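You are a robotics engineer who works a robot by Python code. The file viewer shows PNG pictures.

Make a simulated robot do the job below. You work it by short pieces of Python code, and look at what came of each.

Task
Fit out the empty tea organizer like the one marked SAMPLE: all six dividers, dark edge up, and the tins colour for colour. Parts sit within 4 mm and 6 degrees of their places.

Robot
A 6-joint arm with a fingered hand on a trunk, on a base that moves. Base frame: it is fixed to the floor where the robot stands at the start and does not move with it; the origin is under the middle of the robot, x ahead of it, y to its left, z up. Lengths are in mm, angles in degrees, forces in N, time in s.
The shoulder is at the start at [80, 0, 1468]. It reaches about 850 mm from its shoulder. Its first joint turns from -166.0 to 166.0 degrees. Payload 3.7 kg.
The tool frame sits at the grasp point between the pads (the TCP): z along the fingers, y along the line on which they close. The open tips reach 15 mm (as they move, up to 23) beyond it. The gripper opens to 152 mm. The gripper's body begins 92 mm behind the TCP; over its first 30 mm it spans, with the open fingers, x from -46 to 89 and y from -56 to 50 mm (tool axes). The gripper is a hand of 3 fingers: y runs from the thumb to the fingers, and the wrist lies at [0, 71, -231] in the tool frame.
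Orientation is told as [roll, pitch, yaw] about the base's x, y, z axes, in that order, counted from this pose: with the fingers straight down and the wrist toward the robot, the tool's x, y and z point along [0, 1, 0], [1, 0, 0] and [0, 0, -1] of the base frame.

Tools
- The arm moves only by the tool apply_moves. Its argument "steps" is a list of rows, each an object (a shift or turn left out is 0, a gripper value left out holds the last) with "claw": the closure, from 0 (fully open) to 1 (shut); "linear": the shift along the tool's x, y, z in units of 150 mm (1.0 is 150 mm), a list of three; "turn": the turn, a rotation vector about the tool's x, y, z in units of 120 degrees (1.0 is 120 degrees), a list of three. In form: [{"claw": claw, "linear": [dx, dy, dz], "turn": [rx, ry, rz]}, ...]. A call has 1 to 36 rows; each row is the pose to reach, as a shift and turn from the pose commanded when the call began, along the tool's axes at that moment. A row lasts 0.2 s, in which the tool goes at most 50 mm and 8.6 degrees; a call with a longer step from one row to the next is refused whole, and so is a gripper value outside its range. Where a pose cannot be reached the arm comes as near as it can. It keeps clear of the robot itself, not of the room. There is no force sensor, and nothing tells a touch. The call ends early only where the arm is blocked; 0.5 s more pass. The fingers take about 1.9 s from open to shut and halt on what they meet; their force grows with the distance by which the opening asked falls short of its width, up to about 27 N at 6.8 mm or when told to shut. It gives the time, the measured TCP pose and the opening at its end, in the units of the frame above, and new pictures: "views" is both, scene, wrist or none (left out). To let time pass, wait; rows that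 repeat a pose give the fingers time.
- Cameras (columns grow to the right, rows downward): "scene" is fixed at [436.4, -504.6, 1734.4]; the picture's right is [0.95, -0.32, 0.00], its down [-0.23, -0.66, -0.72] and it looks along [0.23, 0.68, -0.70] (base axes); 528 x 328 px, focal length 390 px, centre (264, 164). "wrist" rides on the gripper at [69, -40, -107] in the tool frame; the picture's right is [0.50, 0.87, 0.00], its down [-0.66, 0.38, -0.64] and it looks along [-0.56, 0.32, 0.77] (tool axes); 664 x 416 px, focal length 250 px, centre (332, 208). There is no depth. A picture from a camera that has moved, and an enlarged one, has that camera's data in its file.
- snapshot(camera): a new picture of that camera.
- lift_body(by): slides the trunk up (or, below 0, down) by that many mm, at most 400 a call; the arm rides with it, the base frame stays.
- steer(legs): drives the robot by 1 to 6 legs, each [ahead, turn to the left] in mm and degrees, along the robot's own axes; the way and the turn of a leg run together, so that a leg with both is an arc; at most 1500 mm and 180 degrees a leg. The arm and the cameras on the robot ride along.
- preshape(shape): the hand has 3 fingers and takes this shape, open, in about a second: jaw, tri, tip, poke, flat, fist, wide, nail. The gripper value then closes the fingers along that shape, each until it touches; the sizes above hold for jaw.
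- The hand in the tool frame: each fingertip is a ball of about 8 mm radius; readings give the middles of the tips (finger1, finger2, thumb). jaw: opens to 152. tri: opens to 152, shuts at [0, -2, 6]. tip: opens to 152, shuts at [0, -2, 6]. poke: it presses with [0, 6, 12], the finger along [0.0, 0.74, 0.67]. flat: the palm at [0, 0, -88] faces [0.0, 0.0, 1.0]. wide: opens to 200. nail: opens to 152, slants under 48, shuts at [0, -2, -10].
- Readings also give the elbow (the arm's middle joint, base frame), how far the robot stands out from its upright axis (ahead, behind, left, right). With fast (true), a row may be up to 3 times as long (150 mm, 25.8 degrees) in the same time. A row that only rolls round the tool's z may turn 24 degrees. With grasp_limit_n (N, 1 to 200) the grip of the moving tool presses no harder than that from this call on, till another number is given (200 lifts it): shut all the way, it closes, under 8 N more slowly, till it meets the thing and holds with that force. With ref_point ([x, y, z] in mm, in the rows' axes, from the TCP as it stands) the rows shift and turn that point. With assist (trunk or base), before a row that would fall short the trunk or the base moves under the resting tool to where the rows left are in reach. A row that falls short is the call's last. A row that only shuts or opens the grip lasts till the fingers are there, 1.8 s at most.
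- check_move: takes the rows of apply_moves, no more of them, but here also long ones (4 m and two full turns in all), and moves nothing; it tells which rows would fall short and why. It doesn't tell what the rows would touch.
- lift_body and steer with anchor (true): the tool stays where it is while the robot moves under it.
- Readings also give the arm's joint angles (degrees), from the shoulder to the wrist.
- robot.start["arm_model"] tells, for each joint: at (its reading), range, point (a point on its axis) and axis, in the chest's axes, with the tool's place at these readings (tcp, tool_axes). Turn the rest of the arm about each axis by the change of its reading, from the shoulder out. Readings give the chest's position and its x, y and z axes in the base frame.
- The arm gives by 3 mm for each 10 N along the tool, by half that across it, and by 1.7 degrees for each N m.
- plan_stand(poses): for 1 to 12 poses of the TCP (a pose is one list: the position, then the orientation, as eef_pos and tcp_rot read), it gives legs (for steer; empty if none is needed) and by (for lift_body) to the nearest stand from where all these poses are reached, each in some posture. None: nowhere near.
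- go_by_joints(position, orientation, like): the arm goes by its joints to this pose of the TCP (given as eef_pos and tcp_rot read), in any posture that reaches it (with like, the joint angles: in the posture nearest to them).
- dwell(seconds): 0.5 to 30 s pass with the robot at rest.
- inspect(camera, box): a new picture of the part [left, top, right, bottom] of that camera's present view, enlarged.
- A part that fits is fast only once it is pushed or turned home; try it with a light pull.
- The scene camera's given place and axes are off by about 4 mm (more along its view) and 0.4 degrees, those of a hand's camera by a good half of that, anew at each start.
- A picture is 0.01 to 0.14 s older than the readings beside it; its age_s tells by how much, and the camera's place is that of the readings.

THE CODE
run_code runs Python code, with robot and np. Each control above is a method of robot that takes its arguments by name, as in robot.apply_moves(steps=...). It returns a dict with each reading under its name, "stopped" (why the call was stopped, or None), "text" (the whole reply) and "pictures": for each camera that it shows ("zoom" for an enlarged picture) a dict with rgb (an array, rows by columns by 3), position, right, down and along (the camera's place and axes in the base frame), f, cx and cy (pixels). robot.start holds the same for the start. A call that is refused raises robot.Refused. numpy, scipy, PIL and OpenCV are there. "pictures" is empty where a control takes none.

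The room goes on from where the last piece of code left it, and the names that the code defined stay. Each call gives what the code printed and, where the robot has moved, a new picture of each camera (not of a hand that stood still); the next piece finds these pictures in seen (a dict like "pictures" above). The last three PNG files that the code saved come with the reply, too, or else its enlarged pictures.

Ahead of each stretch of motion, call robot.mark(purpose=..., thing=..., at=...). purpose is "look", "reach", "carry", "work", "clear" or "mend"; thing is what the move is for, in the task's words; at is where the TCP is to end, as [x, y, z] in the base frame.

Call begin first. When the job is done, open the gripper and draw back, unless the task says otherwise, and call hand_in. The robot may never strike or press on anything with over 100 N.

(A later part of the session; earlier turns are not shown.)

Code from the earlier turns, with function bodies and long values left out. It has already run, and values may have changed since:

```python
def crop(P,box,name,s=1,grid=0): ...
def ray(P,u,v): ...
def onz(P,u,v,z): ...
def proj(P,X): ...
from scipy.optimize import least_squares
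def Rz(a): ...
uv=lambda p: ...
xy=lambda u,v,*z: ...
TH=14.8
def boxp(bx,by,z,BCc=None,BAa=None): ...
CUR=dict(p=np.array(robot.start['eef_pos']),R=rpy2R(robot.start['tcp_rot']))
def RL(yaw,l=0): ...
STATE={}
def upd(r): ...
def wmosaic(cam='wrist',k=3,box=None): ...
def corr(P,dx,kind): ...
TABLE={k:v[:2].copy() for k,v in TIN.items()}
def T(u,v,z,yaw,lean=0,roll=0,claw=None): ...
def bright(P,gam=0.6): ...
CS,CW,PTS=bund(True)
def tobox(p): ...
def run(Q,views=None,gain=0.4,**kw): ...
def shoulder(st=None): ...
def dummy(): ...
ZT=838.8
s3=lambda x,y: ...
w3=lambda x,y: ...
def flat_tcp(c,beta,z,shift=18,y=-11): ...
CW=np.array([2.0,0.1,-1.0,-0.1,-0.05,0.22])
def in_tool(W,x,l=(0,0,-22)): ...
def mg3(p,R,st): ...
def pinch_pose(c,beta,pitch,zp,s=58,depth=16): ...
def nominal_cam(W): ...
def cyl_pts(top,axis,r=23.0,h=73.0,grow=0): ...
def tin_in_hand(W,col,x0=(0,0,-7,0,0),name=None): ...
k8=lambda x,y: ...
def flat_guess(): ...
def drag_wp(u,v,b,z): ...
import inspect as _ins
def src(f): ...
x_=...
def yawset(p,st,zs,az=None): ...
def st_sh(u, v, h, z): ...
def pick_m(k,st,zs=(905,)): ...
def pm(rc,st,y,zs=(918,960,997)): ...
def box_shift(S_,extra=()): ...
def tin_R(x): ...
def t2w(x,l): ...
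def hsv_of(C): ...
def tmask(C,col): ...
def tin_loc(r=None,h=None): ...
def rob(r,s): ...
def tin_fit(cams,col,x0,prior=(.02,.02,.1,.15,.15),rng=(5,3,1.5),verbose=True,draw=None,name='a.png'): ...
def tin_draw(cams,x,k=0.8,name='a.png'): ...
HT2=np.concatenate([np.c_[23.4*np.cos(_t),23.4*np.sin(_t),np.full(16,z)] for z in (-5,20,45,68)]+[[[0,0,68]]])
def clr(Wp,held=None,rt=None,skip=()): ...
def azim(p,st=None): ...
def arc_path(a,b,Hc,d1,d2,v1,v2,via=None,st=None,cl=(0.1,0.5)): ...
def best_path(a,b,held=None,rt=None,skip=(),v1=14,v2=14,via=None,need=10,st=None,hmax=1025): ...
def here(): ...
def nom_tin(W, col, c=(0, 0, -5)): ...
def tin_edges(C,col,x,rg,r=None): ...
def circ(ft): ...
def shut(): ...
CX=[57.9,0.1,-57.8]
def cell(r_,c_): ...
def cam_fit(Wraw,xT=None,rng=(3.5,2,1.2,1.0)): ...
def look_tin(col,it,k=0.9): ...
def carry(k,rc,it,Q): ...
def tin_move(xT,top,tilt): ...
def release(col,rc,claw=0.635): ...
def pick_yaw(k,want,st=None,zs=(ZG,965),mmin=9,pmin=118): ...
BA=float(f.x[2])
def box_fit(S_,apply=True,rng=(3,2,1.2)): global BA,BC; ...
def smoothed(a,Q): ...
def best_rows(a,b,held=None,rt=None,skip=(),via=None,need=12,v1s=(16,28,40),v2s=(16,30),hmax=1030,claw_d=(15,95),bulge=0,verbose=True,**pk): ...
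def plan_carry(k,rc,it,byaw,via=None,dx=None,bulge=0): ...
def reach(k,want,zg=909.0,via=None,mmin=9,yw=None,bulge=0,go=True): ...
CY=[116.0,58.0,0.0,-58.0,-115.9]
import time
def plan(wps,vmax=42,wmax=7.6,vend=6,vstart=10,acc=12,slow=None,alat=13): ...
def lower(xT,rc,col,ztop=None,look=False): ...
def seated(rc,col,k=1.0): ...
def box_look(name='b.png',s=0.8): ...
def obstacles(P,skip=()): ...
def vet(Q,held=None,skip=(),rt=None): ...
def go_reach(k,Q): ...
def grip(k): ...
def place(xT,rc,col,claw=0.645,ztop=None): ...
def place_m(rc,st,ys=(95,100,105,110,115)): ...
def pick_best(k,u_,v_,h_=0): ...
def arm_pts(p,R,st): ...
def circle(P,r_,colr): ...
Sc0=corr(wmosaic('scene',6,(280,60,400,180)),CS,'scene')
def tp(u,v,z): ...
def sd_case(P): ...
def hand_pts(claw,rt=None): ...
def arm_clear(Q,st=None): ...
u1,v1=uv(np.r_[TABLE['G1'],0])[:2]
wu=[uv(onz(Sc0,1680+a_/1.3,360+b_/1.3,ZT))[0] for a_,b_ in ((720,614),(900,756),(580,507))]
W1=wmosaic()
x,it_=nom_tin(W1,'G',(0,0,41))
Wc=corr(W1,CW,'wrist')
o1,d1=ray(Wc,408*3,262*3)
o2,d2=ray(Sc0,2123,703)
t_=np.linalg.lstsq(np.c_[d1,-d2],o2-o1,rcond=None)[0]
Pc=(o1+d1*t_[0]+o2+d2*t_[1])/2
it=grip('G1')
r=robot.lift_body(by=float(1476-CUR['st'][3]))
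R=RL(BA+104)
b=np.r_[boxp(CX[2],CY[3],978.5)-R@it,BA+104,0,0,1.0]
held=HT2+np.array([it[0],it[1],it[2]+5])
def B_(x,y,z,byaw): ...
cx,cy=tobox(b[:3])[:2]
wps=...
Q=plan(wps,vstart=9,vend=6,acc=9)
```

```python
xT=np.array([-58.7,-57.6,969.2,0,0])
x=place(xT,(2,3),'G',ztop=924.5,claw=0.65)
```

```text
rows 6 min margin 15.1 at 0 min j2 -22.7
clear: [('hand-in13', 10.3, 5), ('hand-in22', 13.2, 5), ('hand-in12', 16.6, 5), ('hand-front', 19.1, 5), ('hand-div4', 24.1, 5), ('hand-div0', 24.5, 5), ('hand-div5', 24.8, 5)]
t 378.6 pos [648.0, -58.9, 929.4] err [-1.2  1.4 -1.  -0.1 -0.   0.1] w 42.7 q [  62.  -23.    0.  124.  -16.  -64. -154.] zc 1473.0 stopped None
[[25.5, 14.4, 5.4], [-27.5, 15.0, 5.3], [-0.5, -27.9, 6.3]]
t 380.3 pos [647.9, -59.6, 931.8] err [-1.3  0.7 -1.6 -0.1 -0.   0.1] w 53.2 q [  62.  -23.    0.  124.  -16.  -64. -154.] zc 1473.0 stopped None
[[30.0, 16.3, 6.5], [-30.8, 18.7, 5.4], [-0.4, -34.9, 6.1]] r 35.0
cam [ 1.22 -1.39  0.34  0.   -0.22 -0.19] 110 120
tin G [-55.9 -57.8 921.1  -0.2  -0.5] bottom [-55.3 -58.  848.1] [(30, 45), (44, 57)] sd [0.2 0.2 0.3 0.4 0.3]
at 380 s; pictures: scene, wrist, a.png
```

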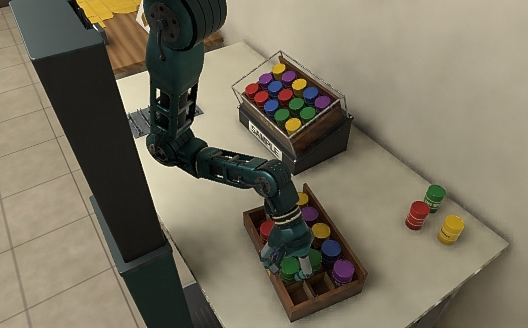

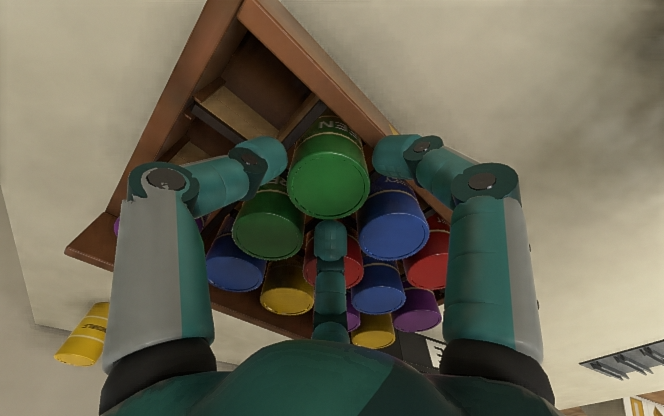

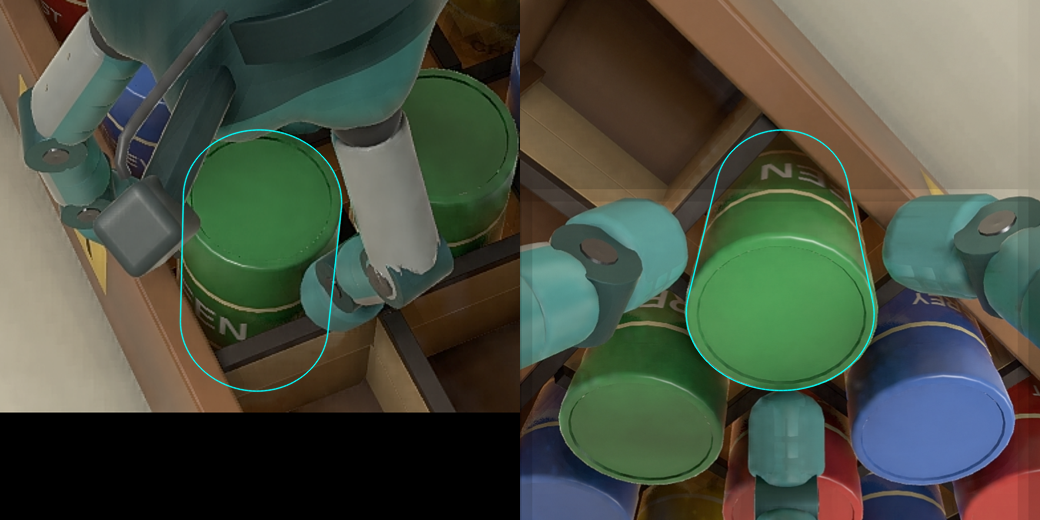

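```python
def shut(n=16):
    r=robot.apply_moves(steps=[dict(claw=1.0)],grasp_limit_n=n); CUR['claw']=1.0; STATE['ft']=r['fingertips']
    c,rr=circ(r['fingertips']); print('shut',r['clock'],r['gripper_width'],r['fingertips'],'centre',c.round(1),'r',round(rr,1),r['eef_pos']); return r
for k in ('G3','Y3'):
    az=azim(TABLE[k])
    for zc in (1385,1370,1355,1340):
        print(k,zc,[(ψ,round(mg3(np.r_[TABLE[k],907],RL(az+ψ),(*CUR['st'][:3],zc)))) for ψ in (140,148,155,160,165)])
def far_reach(k,zc,psi,zg=907):
    yw=azim(TABLE[k])+psi; dz=CUR['st'][3]-zc; b=np.r_[TABLE[k],zg+dz,yw,0,0,0.58]
    X=np.array([b-np.r_[0,0,d,0,0,0,0] for d in np.linspace(0,dz,12)]); ks_,c=clr(X); print('down',[(ks_[j],round(float(c[j].min()),1)) for j in c.min(1).argsort()[:4]])
    Q=best_rows(here(),b,v2s=(0,),need=14); vet(Q); return Q
Q=far_reach('G3',1362,158); dummy()
```

```text
G3 1385 [(140, -99), (148, -99), (155, -99), (160, -99), (165, -99)]
G3 1370 [(140, -99), (148, -99), (155, -5), (160, 1), (165, 4)]
G3 1355 [(140, -99), (148, -2), (155, 5), (160, 8), (165, 10)]
G3 1340 [(140, -4), (148, 7), (155, 11), (160, 14), (165, 13)]
Y3 1385 [(140, -99), (148, -99), (155, -99), (160, -99), (165, -99)]
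Y3 1370 [(140, -99), (148, -99), (155, -99), (160, -6), (165, -1)]
Y3 1355 [(140, -99), (148, -99), (155, 2), (160, 5), (165, 8)]
Y3 1340 [(140, -99), (148, 3), (155, 9), (160, 11), (165, 13)]
down [('R3', 7.2), ('G3', 7.5), ('wall', 25.9), ('Y3', 53.4)]
path [1020, 130, 110, 16, 0] 539
rows 17 min margin 3.9 at 16 min j2 -22.5
mast 3.9 ends [('in23', 2.6), ('in13', 10.3), ('in22', 13.2), ('in12', 14.3)] way [('wall', 39.7), ('in23', 40.6), ('in13', 41.9)]
check: every row is in reach
at 380 s; pictures: scene, wrist, a.png
```

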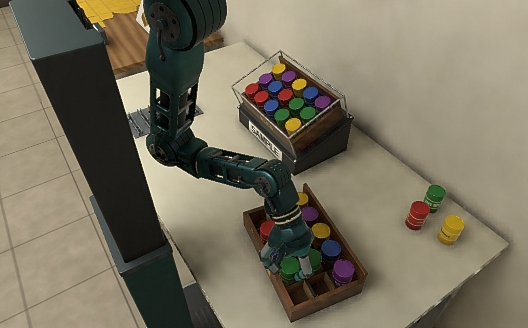

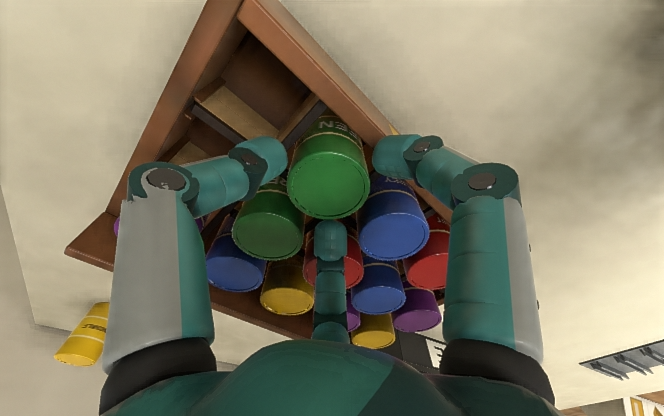

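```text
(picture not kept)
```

```python
def far_reach(k,zc,psi,zg=907,claw=0.605):
    yw=azim(TABLE[k])+psi; dz=CUR['st'][3]-zc; b=np.r_[TABLE[k],zg+dz,yw,0,0,claw]
    X=np.array([b-np.r_[0,0,d,0,0,0,0] for d in np.linspace(0,dz,12)]); ks_,c=clr(X); print('down',[(ks_[j],round(float(c[j].min()),1)) for j in c.min(1).argsort()[:4]])
    Q=best_rows(here(),b,v2s=(0,),need=14,hmax=1060); vet(Q); return Q
Q=far_reach('G3',1350,162)
robot.mark(purpose='reach',thing='green tin',at=[*[float(a) for a in TABLE['G3']],907.0])
r=run(Q,gain=0.7); box_look()
W1=wmosaic(); Wc=corr(W1,CW,'wrist'); x=tin_fit([Wc],'G',np.r_[tobox(np.r_[TABLE['G3'],912.8]),0,0],prior=(.03,.03,3,3,3),draw=2.0); print(boxp(*x[:3])[:2]-CUR['p'][:2])
```

```text
down [('G3', 5.6), ('R3', 9.2), ('wall', 23.5), ('Y3', 50.7)]
path [1032, 130, 110, 16, 0] 547
rows 17 min margin 9.2 at 7 min j2 -22.5
mast 8.4 ends [('in23', 2.6), ('in13', 10.3), ('in22', 13.2), ('in12', 14.3)] way [('wall', 37.6), ('in23', 43.2), ('in13', 44.6)]
check: every row is in reach
t 384.2 pos [1131.9, 33.2, 1029.6] err [-1.3  0.9 -0.4 -0.4 -0.2  0.2] w 59.5 q [  20.   53.    0.   38.  -16.  -53. -154.] zc 1473.0 stopped None
box [702.4   3. ] 3.98 change [-0.02 -0.   -0.01] from start [11.   4.5] -2.8 271 274
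(0, 0) Y [0.8 1.6]; (0, 1) P [-0.3  2.3]; (0, 2) Y [2.3 0.8]; (0, 3) B [-0.9  2.5]; (0, 4) P [-1.2  0.8]; (1, 0) P [ 0.2 -0.3]; (1, 1) B [2.  0.6]; (1, 2) R [0.5 1.1]; (2, 2) B [0.7 2.3]; (2, 1) R [0.7 0.1]; (1, 3) G [ 1.8 -1.6]; (2, 3) G [1.1 0. ]; 
tin G [432.7  -1.  912.8   0.   -0. ] bottom [432.7  -1.  839.8] [(70, 72)] sd [0.1 0.1 0.1 0.1 0.1]
[ 1.9  -0.87]
at 384 s; pictures: scene, wrist, b.png, a.png
```

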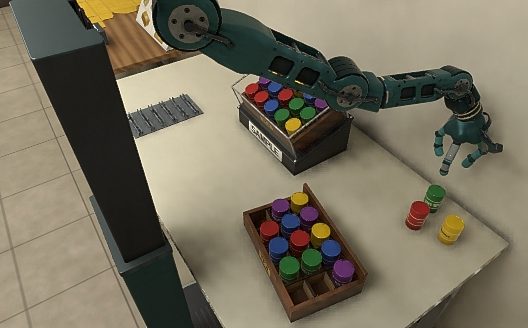

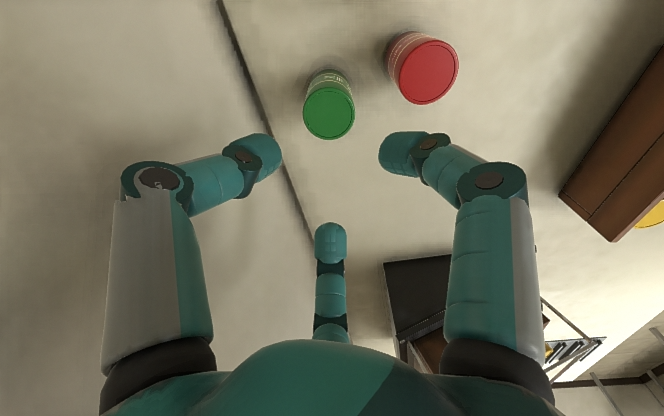

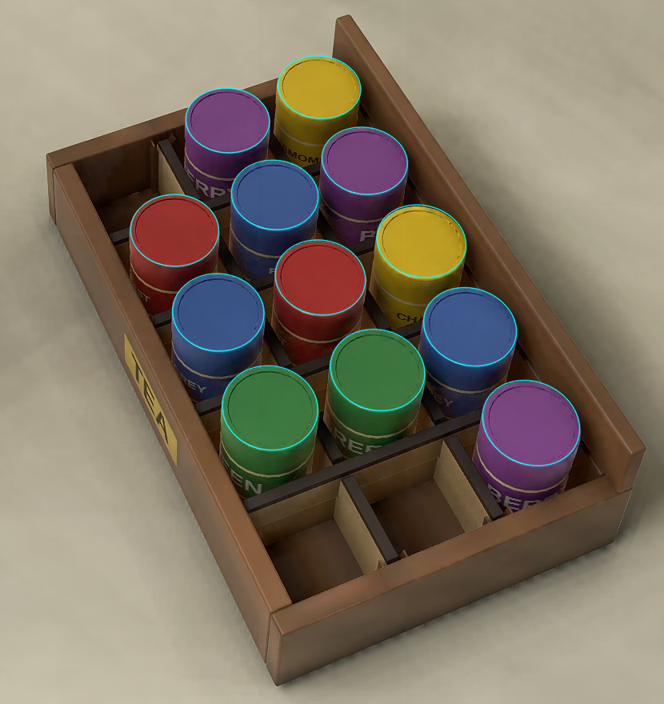

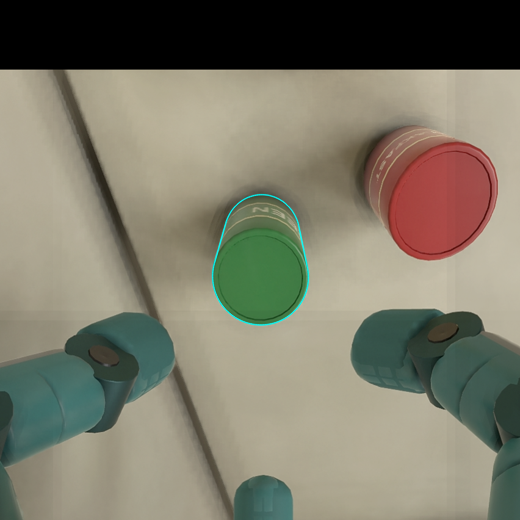

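```python
def grip(k):
    W1=wmosaic('wrist',3,(220,70,441,270)); x,it=nom_tin(W1,k[0],(0,0,CUR['p'][2]-913)); print('before',it.round(1),x[3:].round(1))
    tin_draw([corr(W1,CW,'wrist')],x)
    assert np.linalg.norm(it[:2])<5.5 and -12<it[2]<-4
    r=shut(); c,rr=circ(r['fingertips']); assert 26.5<rr<32.5
    return np.r_[c,it[2]]
r=robot.lift_body(by=float(906.5-CUR['w'][2])); upd(r); print(r['eef_pos'],r['chest position'],r['clock'],r['stopped'])
it=grip('G3')
robot.mark(purpose='carry',thing='green tin',at=[float(a) for a in np.r_[cell(1,4),919]])
r=robot.lift_body(by=float(1455-CUR['st'][3])); upd(r); print(r['eef_pos'],r['chest position'],r['clock'],r['fingertips'])
W1=wmosaic('wrist',3,(220,70,441,270)); x,it2=nom_tin(W1,'G',it); print('in hand',it2.round(1),x[3:].round(1)); it[2]=it2[2]
def plan_carry(k,rc,it,byaw,via=None,dx=0,bulge=0,need=15):
    R=RL(BA+byaw); b=np.r_[boxp(CX[rc[0]]+dx,CY[rc[1]],979.5)-R@it,BA+byaw,0,0,1.0]; held=HT2+np.array([it[0],it[1],it[2]+5])
    Q=best_rows(here(),b,held,29.5,(k,'table'),via,need=need,v1s=(0,14) if CUR['p'][2]>960 else (14,30),bulge=bulge); vet(Q,held,(k,'table'),29.5); return Q
Q=plan_carry('G3',(1,4),it,102)
xT=carry('G3',(1,4),it,Q)
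```

```text
[1131.3, 32.6, 908.3] [439.1, 112.0, 1352.7] 386.3 None
before [-1.  -1.4 -5.5] [ 0.4 -0.1]
shut 387.8 43.2 [[23.4, 14.7, 5.9], [-26.8, 15.4, 6.0], [0.2, -29.1, 5.5]] centre [-1.9  0.1] r 29.2 [1133.1, 32.5, 907.4]
[1131.7, 31.0, 1010.0] [439.5, 111.0, 1453.8] 389.5 [[23.4, 14.7, 5.9], [-26.8, 15.4, 6.0], [0.2, -29.1, 5.5]]
in hand [-1.1 -0.4 -6.7] [0.3 0.3]
path [1017, 130, 110, 0, 30] 480
rows 16 min margin 12.3 at 6 min j2 -6.4
mast 12.3 ends [('in13', 9.9), ('right', 10.2), ('in04', 10.4), ('div4', 14.9)] way [('hiback', 16.7), ('in04', 20.0), ('in13', 21.2)]
check: every row is in reach
t 393.2 pos [710.7, -112.7, 973.2] err [1.9 0.5 0.4 0.1 0.2 0.1] w 43.5 q [  58.   -6.    0.  124.  -18.  -82. -155.] zc 1453.9 stopped None
[[23.4, 14.7, 5.9], [-27.0, 14.8, 5.1], [0.2, -29.1, 5.5]] [-1.8  0. ] 29.2
cam [-0.08 -1.4  -0.66  0.03 -0.03 -0.02] 208 217
tin G [   1.1 -116.1  978.1    0.1    1.5] bottom [  -0.7 -115.9  905.1] [(69, 71)] sd [0.7 0.4 0.5 0.3 0.5]
tin G [   1.2 -116.   978.1    0.1    1.5] bottom [  -0.7 -115.9  905.1] [(65, 66), (68, 71)] sd [0.2 0.2 0.3 0.2 0.2]
at 393 s; pictures: scene, wrist, a.png
```

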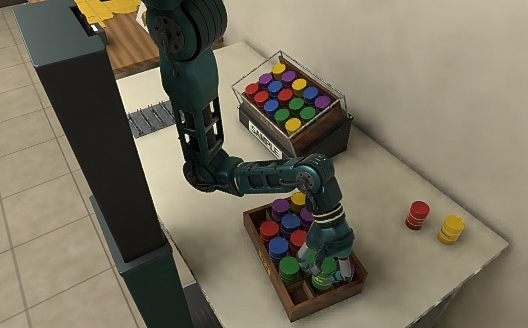

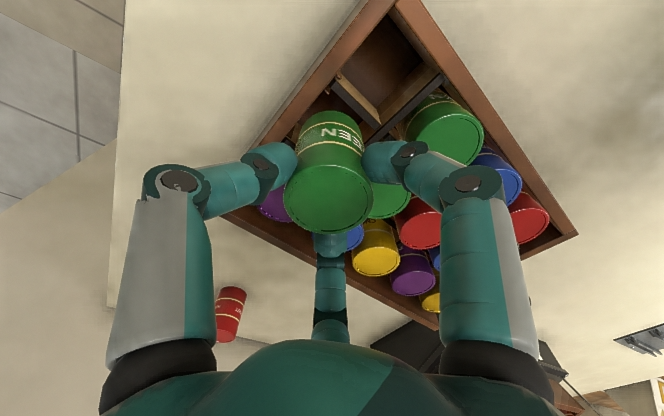

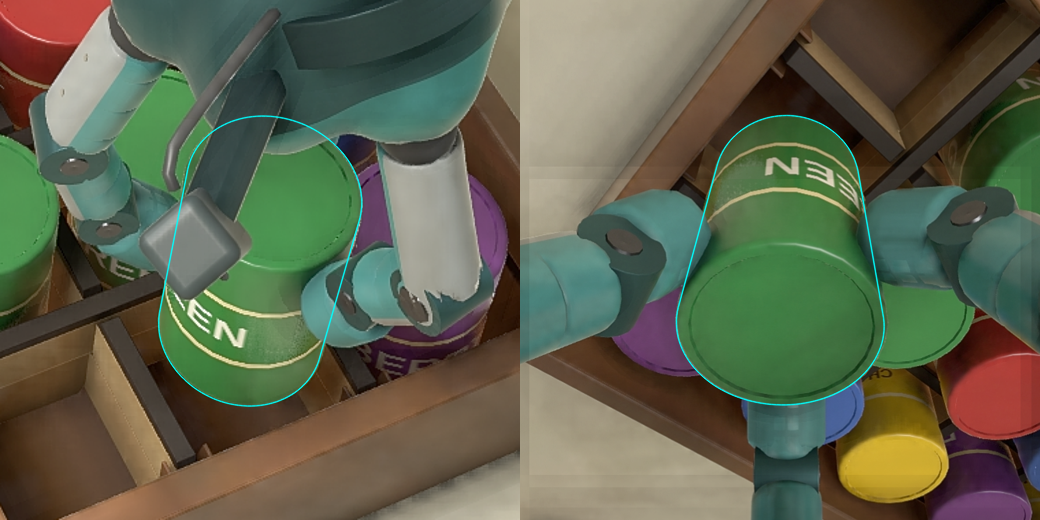

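```python
x=place(xT,(1,4),'G',ztop=927,claw=0.65)
```

```text
rows 6 min margin 17.4 at 0 min j2 -9.0
clear: [('hand-in04', 5.4, 5), ('hand-in13', 6.3, 5), ('hand-right', 10.7, 5), ('hand-in03', 12.9, 5), ('hand-div0', 15.1, 5), ('hand-div1', 16.4, 5), ('hand-div4', 16.5, 5)]
t 394.9 pos [710.8, -113.9, 922.2] err [ 1.7 -1.   0.4  0.2 -0.  -0.2] w 43.5 q [  59.   -8.    0.  115.  -18.  -70. -152.] zc 1453.9 stopped None
[[23.4, 14.7, 5.9], [-27.0, 14.8, 5.1], [0.2, -29.1, 5.5]]
t 396.4 pos [709.7, -114.1, 925.2] err [ 0.6 -1.2  0.4  0.2 -0.  -0.1] w 53.5 q [  59.   -9.    0.  116.  -18.  -71. -152.] zc 1453.9 stopped None
[[30.1, 17.3, 6.1], [-29.9, 17.7, 5.6], [0.2, -35.1, 5.3]] r 34.9
cam [ 0.83 -1.31 -0.2   0.07 -0.   -0.04] 178 182
tin G [   1.6 -117.   922.9    0.1    0.1] bottom [   1.4 -116.9  849.9] [(17, 23), (30, 37)] sd [0.2 0.2 0.3 0.4 0.4]
at 396 s; pictures: scene, wrist, a.png
```

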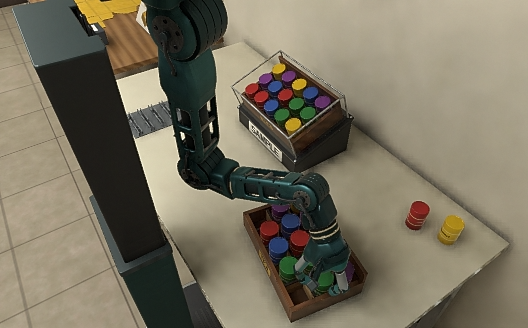

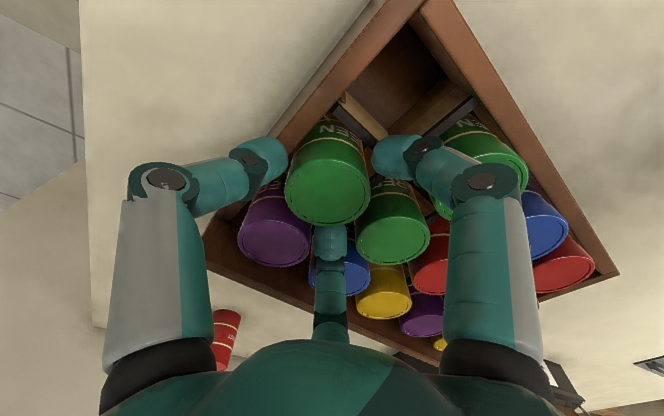

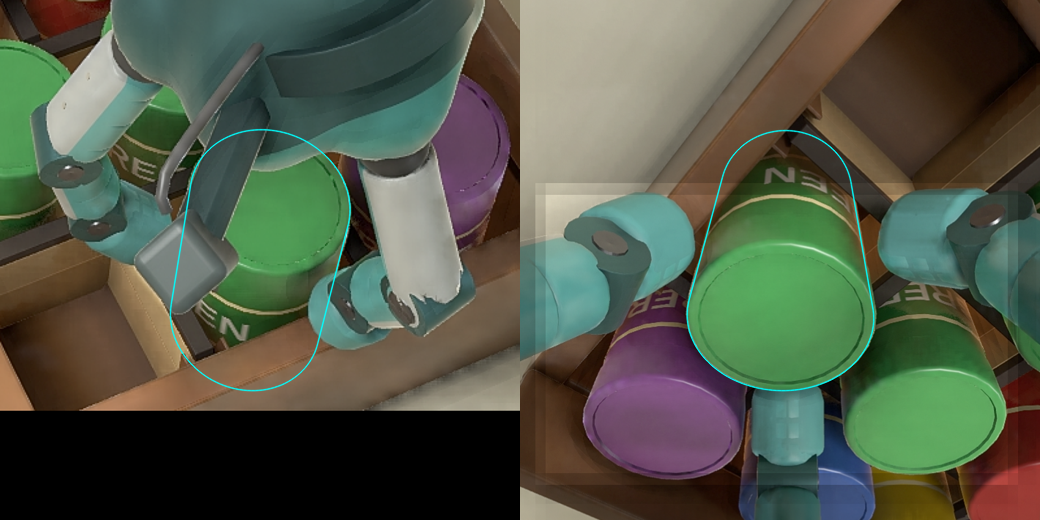

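```python
Q=far_reach('Y3',1346,161,zg=906,claw=0.59)
robot.mark(purpose='reach',thing='yellow tin',at=[*[float(a) for a in TABLE['Y3']],906.0])
r=run(Q,gain=0.7); box_look()
W1=wmosaic(); Wc=corr(W1,CW,'wrist'); x=tin_fit([Wc],'Y',np.r_[tobox(np.r_[TABLE['Y3'],912.8]),0,0],prior=(.03,.03,3,3,3),draw=2.0); d=boxp(*x[:3])[:2]-CUR['p'][:2]; print(d)
assert np.linalg.norm(d)<3.5
r=robot.lift_body(by=float(905.5-CUR['w'][2])); upd(r); print(r['eef_pos'],r['chest position'],r['clock'],r['stopped'])
it=grip('Y3')
robot.mark(purpose='carry',thing='yellow tin',at=[float(a) for a in np.r_[cell(2,4),919]])
r=robot.lift_body(by=float(1462-CUR['st'][3])); upd(r); print(r['eef_pos'],r['chest position'],r['clock'],r['fingertips'])
W1=wmosaic('wrist',3,(220,70,441,270)); x,it2=nom_tin(W1,'Y',it); print('in hand',it2.round(1),x[3:].round(1)); it[2]=it2[2]
Q=plan_carry('Y3',(2,4),it,101)
xT=carry('Y3',(2,4),it,Q)
```

```text
down [('Y3', 6.8), ('R3', 33.9), ('table', 52.7), ('wall', 77.2)]
path [1015, 130, 110, 16, 0] 451
rows 15 min margin 9.6 at 14 min j2 -8.6
mast 9.6 ends [('in14', 1.0), ('in04', 5.4), ('in13', 6.6), ('in03', 10.9)] way [('in14', 31.9), ('in04', 33.4), ('in03', 36.5)]
check: every row is in reach
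t 399.8 pos [1110.6, -75.5, 1013.8] err [ 1.4  0.1 -0.1  0.1 -0.2 -0. ] w 62.2 q [  30.   55.    0.   34.  -17.  -52. -153.] zc 1453.9 stopped None
box [702.4   3. ] 3.98 change [-0.   -0.01  0.  ] from start [11.   4.4] -2.8 269 273
(0, 0) Y [0.7 1.6]; (0, 1) P [-0.3  2.4]; (0, 2) Y [2.2 0.8]; (0, 3) B [-0.9  2.5]; (0, 4) P [-1.1  0.7]; (1, 0) P [ 0.2 -0.2]; (1, 1) B [2.  0.6]; (1, 2) R [0.5 1.1]; (2, 2) B [0.7 2.4]; (2, 1) R [0.8 0.1]; (1, 3) G [ 1.7 -1.5]; (2, 3) G [ 1.2 -0. ]; (1, 4) G [ 1.5 -0.5]; 
tin Y [ 401.5 -105.8  912.9   -0.2    0.1] bottom [ 401.4 -106.1  839.9] [(90, 92)] sd [0.1 0.1 0.1 0.1 0.1]
[0.12 0.86]
[1111.2, -75.1, 908.4] [438.4, 112.0, 1345.4] 401.7 None
before [ 1.9 -0.4 -6.8] [ 0.6 -0.4]
shut 403.3 43.4 [[24.6, 14.2, 5.8], [-26.3, 15.4, 6.0], [0.4, -29.9, 5.9]] centre [-1.2 -0.3] r 29.6 [1109.7, -74.6, 906.6]
[1111.8, -74.5, 1022.6] [439.1, 111.8, 1461.8] 405.2 [[24.6, 14.2, 5.8], [-26.3, 15.4, 6.0], [0.4, -29.9, 5.9]]
in hand [ 0.3 -1.4 -7.4] [1.2 0.4]
path [1024, 130, 110, 0, 30] 497
rows 17 min margin 6.6 at 11 min j2 -12.4
mast 6.6 ends [('right', 10.2), ('front', 10.2), ('in23', 11.7), ('in14', 13.1)] way [('in14', 23.3), ('hiback', 26.1), ('in23', 26.2)]
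check: every row is in reach
t 409.0 pos [649.3, -117.0, 974.6] err [-2.3 -0.4  2.5  0.1  0.  -0.1] w 43.5 q [  70.  -12.    0.  128.  -11.  -78. -164.] zc 1461.8 stopped None
[[24.0, 13.9, 6.0], [-24.6, 15.4, 6.0], [0.4, -29.9, 5.9]] [-0.8 -1. ] 28.9
cam [ 1.56  0.4  -1.26  0.06  0.01 -0.09] 92 92
tin Y [ -61.8 -118.9  982.6    0.7    0.3] bottom [ -62.1 -117.9  909.6] [(100, 103)] sd [0.3 0.2 0.2 0.2 0.2]
tin Y [ -60.8 -118.1  981.9    0.     0.8] bottom [ -61.8 -118.   908.9] [(47, 67), (100, 107)] sd [0.3 0.2 0.2 0.2 0.2]
at 409 s; pictures: scene, wrist, b.png, a.png
```

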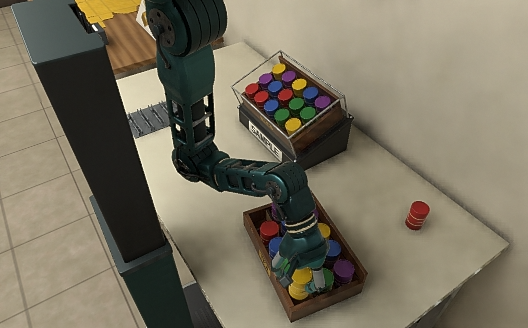

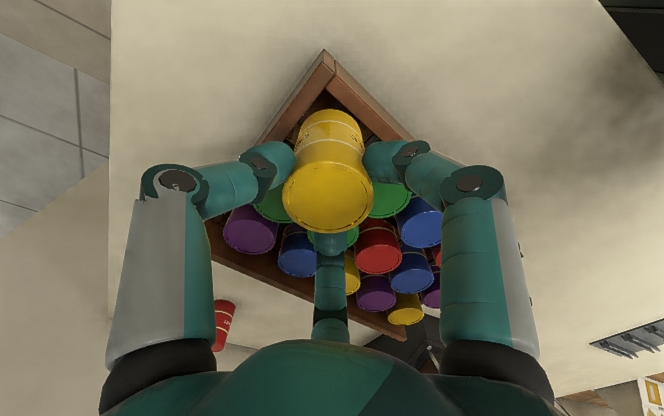

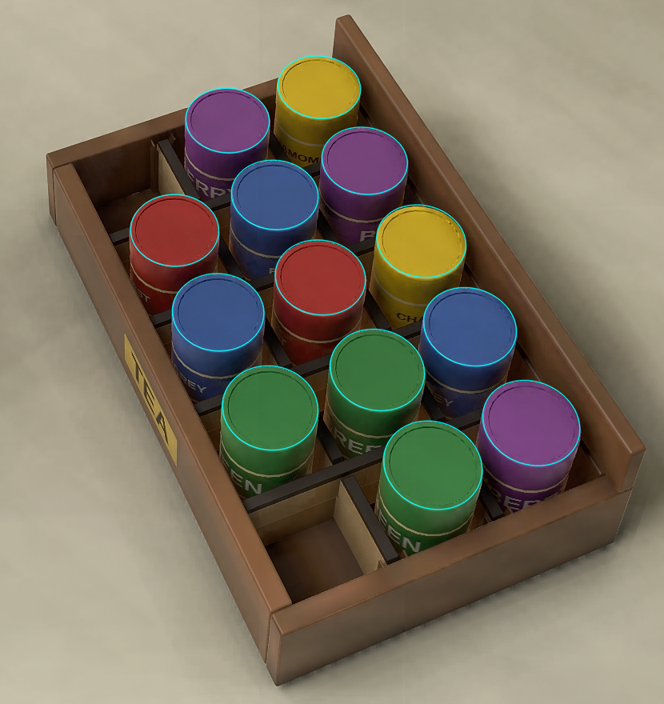

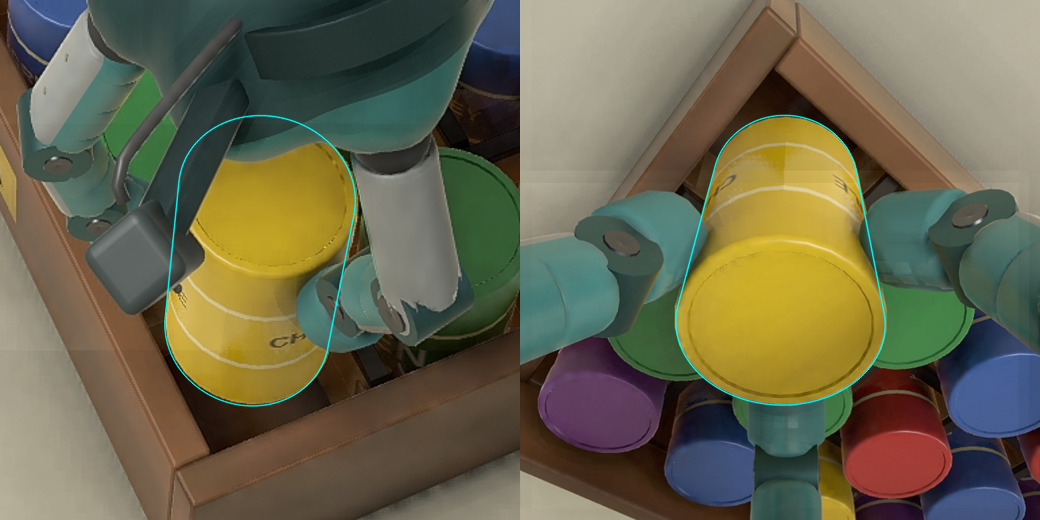

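```python
exec(_ins.getsource(lower).replace("min(xT[2]-2,973.5)","min(xT[2]-2,977.0)"))
x=place(xT,(2,4),'Y',ztop=927.5,claw=0.65)
```

```text
rows 7 min margin 9.3 at 0 min j2 -14.4
clear: [('hand-in14', 7.0, 6), ('hand-in13', 7.5, 6), ('hand-front', 7.5, 6), ('hand-right', 7.6, 6), ('hand-in23', 8.0, 6), ('hand-div0', 13.0, 6), ('hand-div4', 13.1, 6)]
t 410.9 pos [653.7, -115.2, 919.8] err [ 0.  -0.8  0.9  0.1  0.3 -0. ] w 45.1 q [  69.  -14.    0.  118.  -13.  -66. -160.] zc 1461.8 stopped None
[[25.1, 13.8, 5.4], [-24.6, 15.4, 6.0], [-0.4, -29.4, 4.4]]
t 412.2 pos [653.8, -114.5, 923.5] err [ 0.1 -0.1  1.6  0.1  0.3 -0. ] w 51.8 q [  69.  -14.    0.  119.  -13.  -66. -160.] zc 1461.8 stopped None
[[28.5, 16.3, 6.2], [-29.0, 16.7, 6.5], [-0.1, -34.1, 6.0]] r 33.5
cam [ 1.2  -0.1   0.33  0.17  0.15 -0.04] 53 58
tin Y [ -57.8 -117.2  923.7    0.7    1.4] bottom [ -59.6 -116.4  850.7] [(13, 35), (53, 73)] sd [0.2 0.2 0.3 0.3 0.2]
at 412 s; pictures: scene, wrist, a.png
```

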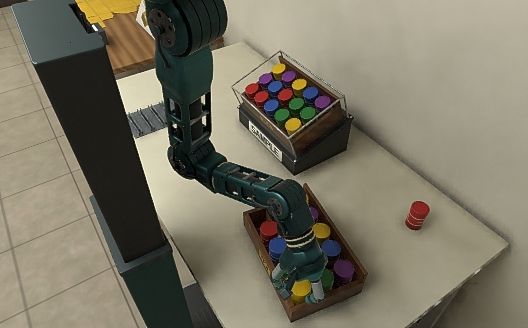

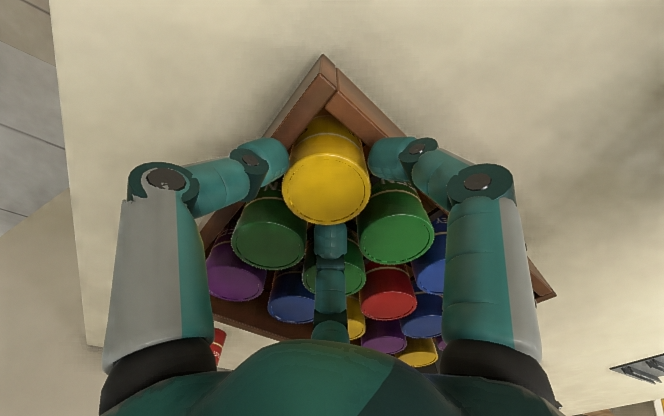

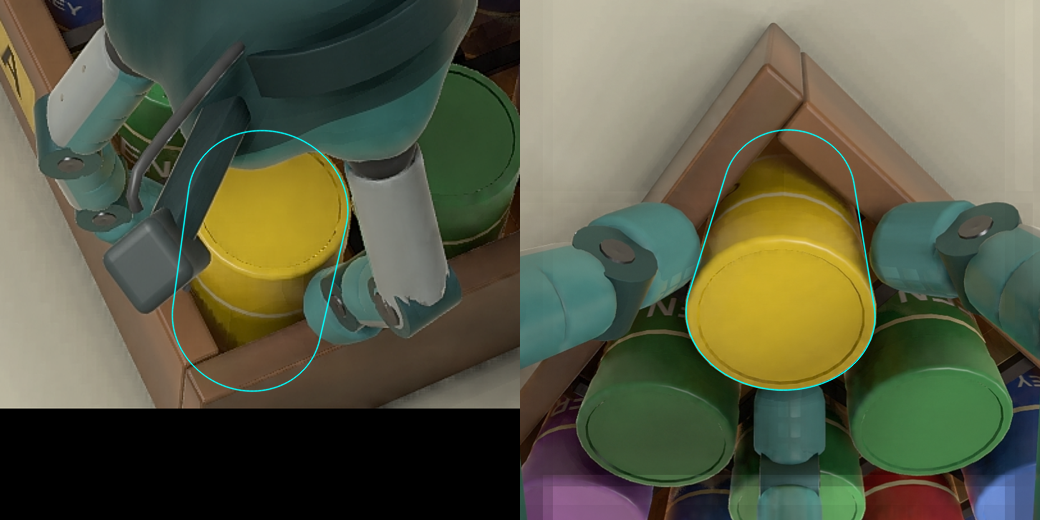

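```python
x,y,h=STATE['r']['robot x, y, heading']; st=CUR['st']
for d_ in (160,180,200,220):
    s_=(st[0]-d_*np.cos(np.radians(h)),st[1]-d_*np.sin(np.radians(h)),h,st[3])
    print(d_,[[round(mg3(np.r_[cell(2,0),z],RL(BA+y_),s_)) for z in (920,975,1018)] for y_ in (128,135)])
Q=reach('R3',BA+133,zg=906.5,mmin=12,go=False)
it=go_reach('R3',Q); box_look()
```

```text
160 [[15, 19, 11], [13, 17, 14]]
180 [[22, 19, 11], [19, 23, 14]]
200 [[28, 19, 11], [26, 23, 15]]
220 [[30, 20, 12], [32, 24, 16]]
R3 yaw 137 psi 151 margin 16.4 clear 53.7
path [961, 70, 110, 16, 26] 473
rows 16 min margin 11.3 at 1 min j2 -14.1
mast 11.3 ends [('in24', 0.3), ('in13', 5.5), ('in14', 6.7), ('R3', 7.5)] way [('in24', 12.0), ('hiback', 14.5), ('in13', 15.2)]
check: every row is in reach
t 415.9 pos [1053.7, -4.6, 905.8] err [ 0.2 -0.3 -0.7  0.3  0.3 -0.2] w 63.1 q [  23.   38.    0.   42.  -28.  -49. -135.] zc 1461.8 stopped None
before [-0.5 -1.5 -7.4] [ 0.4 -0.1]
shut 417.2 44.1 [[23.4, 14.4, 5.6], [-27.2, 16.0, 5.7], [0.2, -28.8, 5.8]] centre [-2.4  0.4] r 29.3 [1053.3, -4.7, 905.6]
box [702.4   3. ] 3.98 change [-0.   -0.02 -0.  ] from start [11.   4.4] -2.8 269 274
(0, 0) Y [0.7 1.6]; (0, 1) P [-0.3  2.4]; (0, 2) Y [2.2 0.8]; (0, 3) B [-0.9  2.5]; (0, 4) P [-1.1  0.8]; (1, 0) P [ 0.2 -0.2]; (1, 1) B [2.  0.6]; (1, 2) R [0.5 1.1]; (2, 2) B [0.7 2.4]; (2, 1) R [0.8 0.2]; (1, 3) G [ 1.8 -1.6]; (2, 3) G [1.1 0.1]; (1, 4) G [ 1.6 -0.6]; (2, 4) Y [ 0.9 -0.3];
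at 417 s; pictures: scene, wrist, a.png, b.png
```

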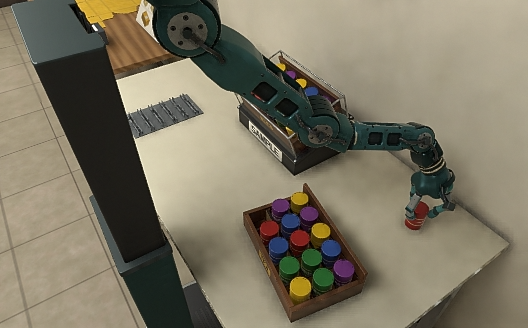

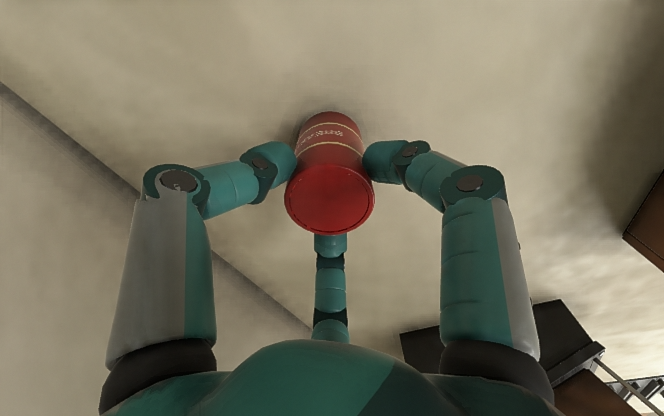

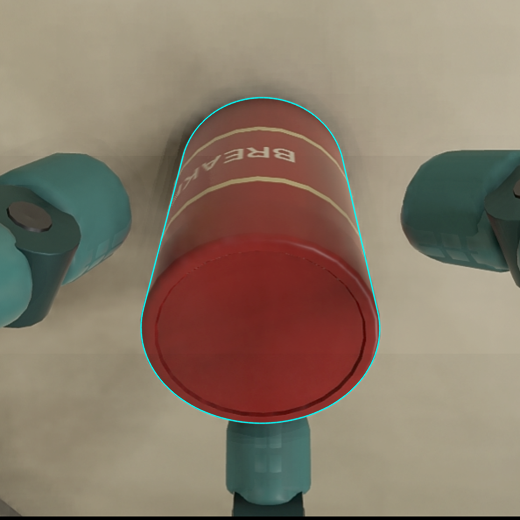

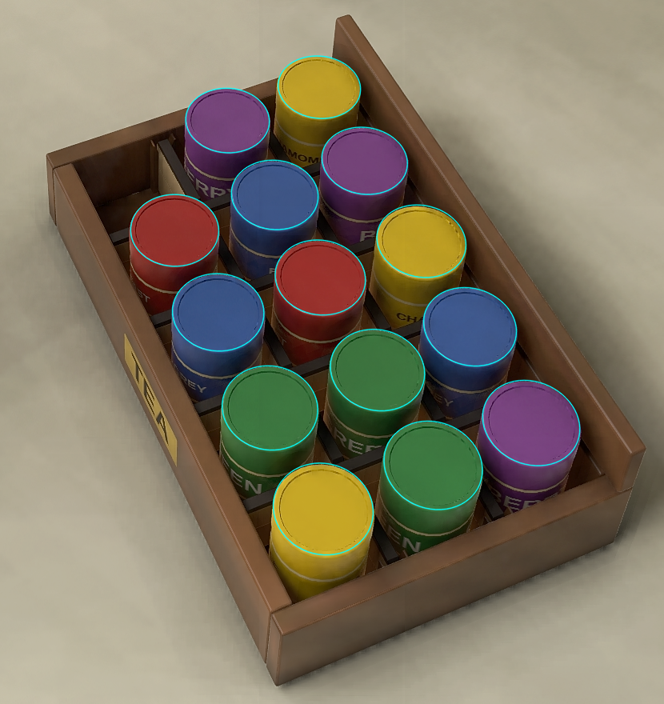

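```python
DB=185; x,y,h=STATE['r']['robot x, y, heading']; fw=np.array([np.cos(np.radians(h)),np.sin(np.radians(h)),0])
R=RL(BA+134); hov=np.r_[boxp(CX[2],CY[0],979.5)-R@it,BA+134,0,0,1.0]; held=HT2+np.array([it[0],it[1],it[2]+5])
b=hov.copy(); b[:3]+=fw*(DB+4); b[2]=1020
Q=best_rows(here(),b,held,29.5,('R3','table'),need=15,v1s=(14,),v2s=(0,)); vet(Q,held,('R3','table'),29.5)
ks_,c=clr(np.array([b-np.r_[fw*d,0,0,0,0] for d in np.linspace(0,DB,20)]),held,29.5,('R3',)); print([(ks_[j],round(float(c[j].min()),1)) for j in c.min(1).argsort()[:3]]); assert c.min()>15
robot.mark(purpose='carry',thing='red tin',at=[float(a) for a in np.r_[cell(2,0),920]])
TABLE.pop('R3'); r=run(Q,gain=0.5)
W1=wmosaic('wrist',3,(220,70,441,270)); x_,it2=nom_tin(W1,'R',it); print('in hand',it2.round(1),x_[3:].round(1)); assert it2[2]<-4
r=robot.steer(legs=[[-DB,0]]); upd(r); print(r['eef_pos'],r['robot x, y, heading'],r['clock'],r['stopped'],r['fingertips'],tobox(CUR['p']))
xT=look_tin('R',it)
```

```text
path [1022, 130, 110, 14, 0] 348
rows 12 min margin 13.9 at 11 min j2 -0.7
mast 13.9 ends [('hiback', 23.6), ('in00', 42.6), ('back', 58.4), ('left', 58.4)] way [('hiback', 32.8), ('in00', 51.4), ('back', 63.3)]
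check: every row is in reach
[('hiback', 21.6), ('in00', 31.6), ('in10', 31.6)]
t 420.1 pos [817.9, 153.8, 1021.2] err [-2.  -0.1  1.2 -0.2 -0.   0.2] w 11.5 q [  -3.   -1.    0.  129.  -34. -101. -136.] zc 1461.8 stopped None
no tin seen
Traceback (most recent call last):
  File "code196", line 8, in <module>
    W1=wmosaic('wrist',3,(220,70,441,270)); x_,it2=nom_tin(W1,'R',it); print('in hand',it2.round(1),x_[3:].round(1)); assert it2[2]<-4
                                                   ~~~~~~~^^^^^^^^^^^
  File "code143", line 6, in nom_tin
    return x,Bt@Bc.T@(boxp(*x[:3])-C['position'])+N['position']
                            ~^^^^
TypeError: 'NoneType' object is not subscriptable
at 420 s; pictures: scene, wrist, 3126_zoom.png, 3127_zoom.png
```

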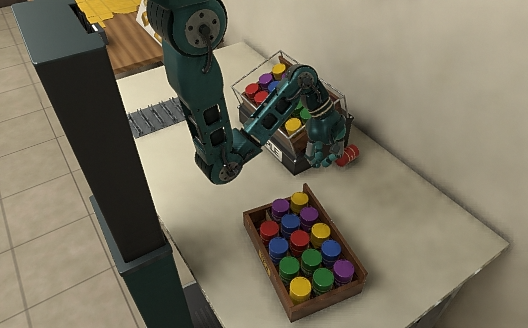

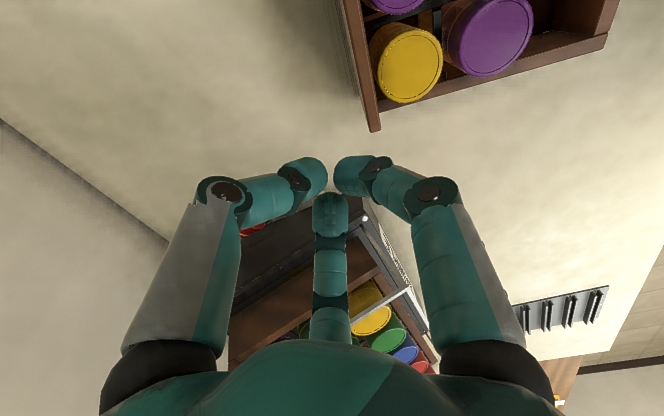

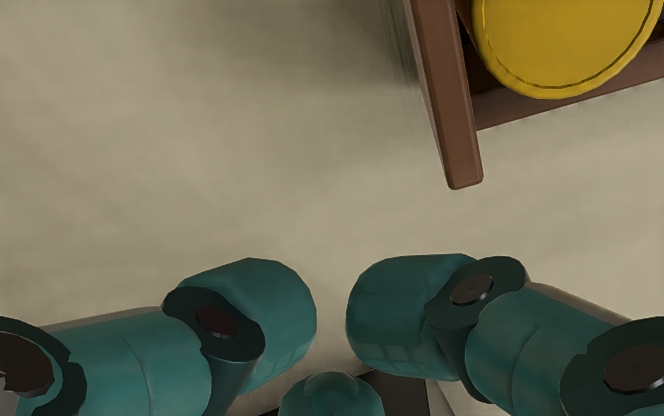

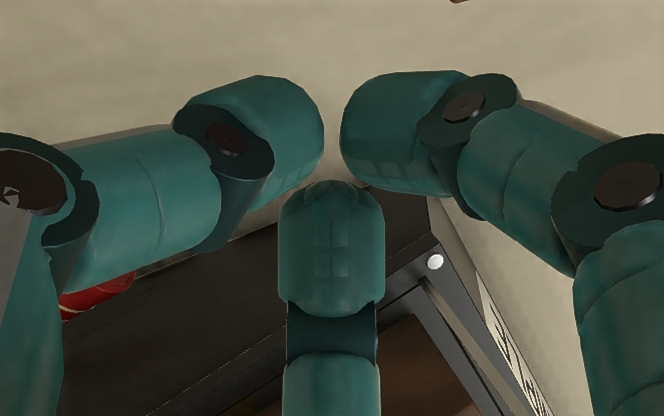

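```python
A=robot.snapshot(camera='scene'); print(A['text'][:200]); time.sleep(1.0); B=robot.snapshot(camera='scene'); print(B['text'][:200])
S_=wmosaic('scene',6,(280,110,400,200)); Sc=corr(S_,CS,'scene'); W1=wmosaic(); Wc=corr(W1,CW,'wrist')
crop(bright(S_,.8),(1750,700,2350,1150),'a.png',1.8,grid=50); crop(bright(W1,.7),(400,500,1200,1000),'c.png',1.2,grid=50)
box_look()
```

```text
taken
taken
box [702.3   3. ] 3.99 change [-0.08  0.01  0.01] from start [10.9  4.4] -2.8 269 273
(0, 0) Y [0.7 1.6]; (0, 1) P [-0.2  2.3]; (0, 2) Y [2.3 0.7]; (0, 3) B [-0.8  2.5]; (0, 4) P [-1.   0.8]; (1, 0) P [ 0.2 -0.2]; (1, 1) B [2.  0.5]; (1, 2) R [0.6 1. ]; (2, 2) B [0.7 2.3]; (2, 1) R [0.8 0.2]; (1, 3) G [ 1.7 -1.6]; (2, 3) G [1.2 0. ]; (1, 4) G [ 1.7 -0.6]; (2, 4) Y [ 1.  -0.4];
at 420 s; pictures: a.png, c.png, b.png
```

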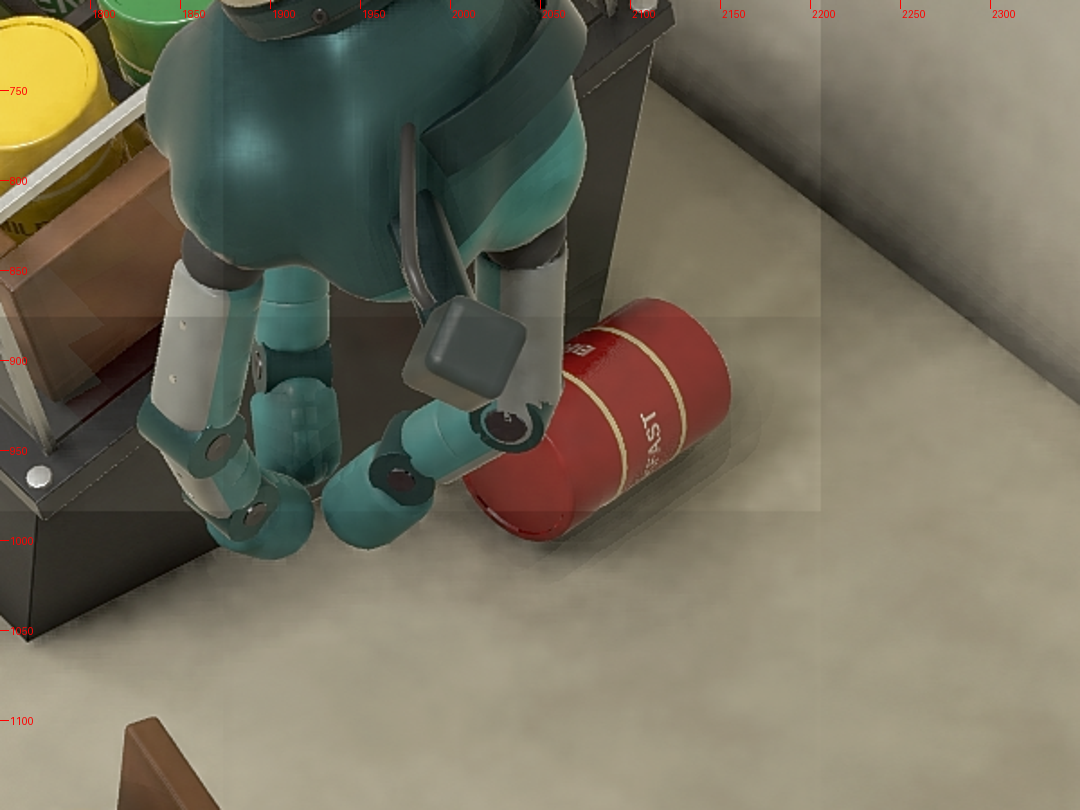

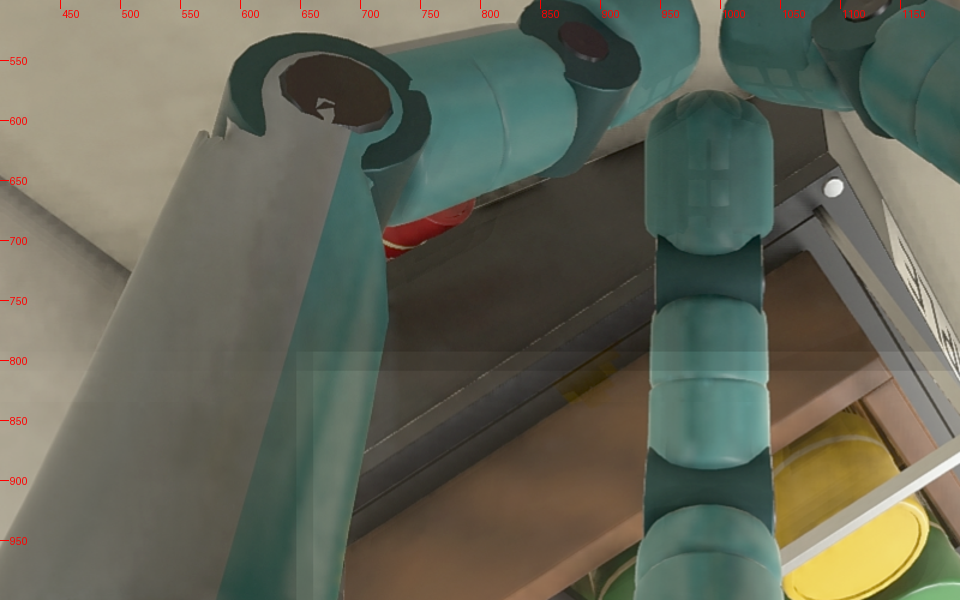

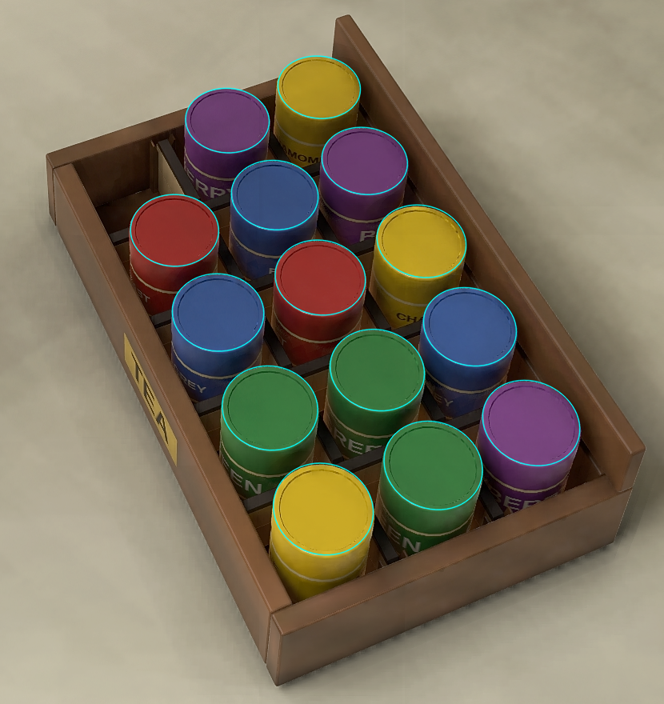

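```python
def lie_x(c,ang):
    # c: centre (table u,v), ang: table direction from bottom to lid -> tin pose in the box frame
    d=np.array([np.cos(np.radians(ang+TH)),np.sin(np.radians(ang+TH)),0]); top=np.r_[xy(*c),ZT+23.2]+37*d; db=d@Rz(BA)
    return np.r_[tobox(top),np.degrees(np.arctan2(-db[1],db[2]+1e-9)),np.degrees(np.arcsin(np.clip(db[0],-1,1)))]
def lie_fit(cams,col,y0,rng=(8,5,3,1.5),draw=1.0):
    y=np.array(y0,float)
    def pts(y,L):
        d=np.array([np.cos(np.radians(y[2]+TH)),np.sin(np.radians(y[2]+TH)),0]); Rm=np.c_[np.cross([0,0,1.],d),[0,0,1.],d]
        return np.r_[xy(y[0],y[1]),ZT+23.2]+36.5*d+np.asarray(L)@Rm.T
    global t2w
    _t=t2w
    try:
        t2w=lambda x,l:pts(x,l)
        for rg in rng:
            sets=[(C,tin_edges(C,col,y,rg)) for C in cams]; sets=[s for s in sets if len(s[1][0])]
            f=least_squares(lambda q:np.concatenate([rob(((proj(C,pts(q,L))-Qm)*N).sum(1)*sc,max(0.4,rg/4)) for C,(L,Qm,N,sc) in sets]+[(q-y0)*0.01]),y); y=f.x
        print('lying',y.round(1),(np.abs(f.fun)<.45).sum(),len(f.fun))
        if draw: tin_draw([s[0] for s in sets],y,draw)
    finally: t2w=_t
    return y
c0=uv(onz(Sc,2080,932,ZT+23)); print(c0)
yL=lie_fit([Sc],'R',[c0[0],c0[1],180])
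for px in ((1750+28/1.8,700+640/1.8),(1750+215/1.8,700+547/1.8),(2079,902)): print('case foot',uv(onz(Sc,*px,ZT)))
print(CUR['w'],uv(CUR['p']),uv(np.r_[shoulder(),0]))
```

```text
[1034.51   28.85  861.8 ]
lying [1033.7   28.8  186.5] 106 113
case foot [849.97  66.53 838.8 ]
case foot [920.25  66.33 838.8 ]
case foot [1070.68   64.42  838.8 ]
[ 818.89  153.86 1020.6   137.89   -0.      0.1 ] [ 831.    -60.39 1020.6 ] [532.7   -6.73   0.  ]
at 420 s; pictures: a.png
```

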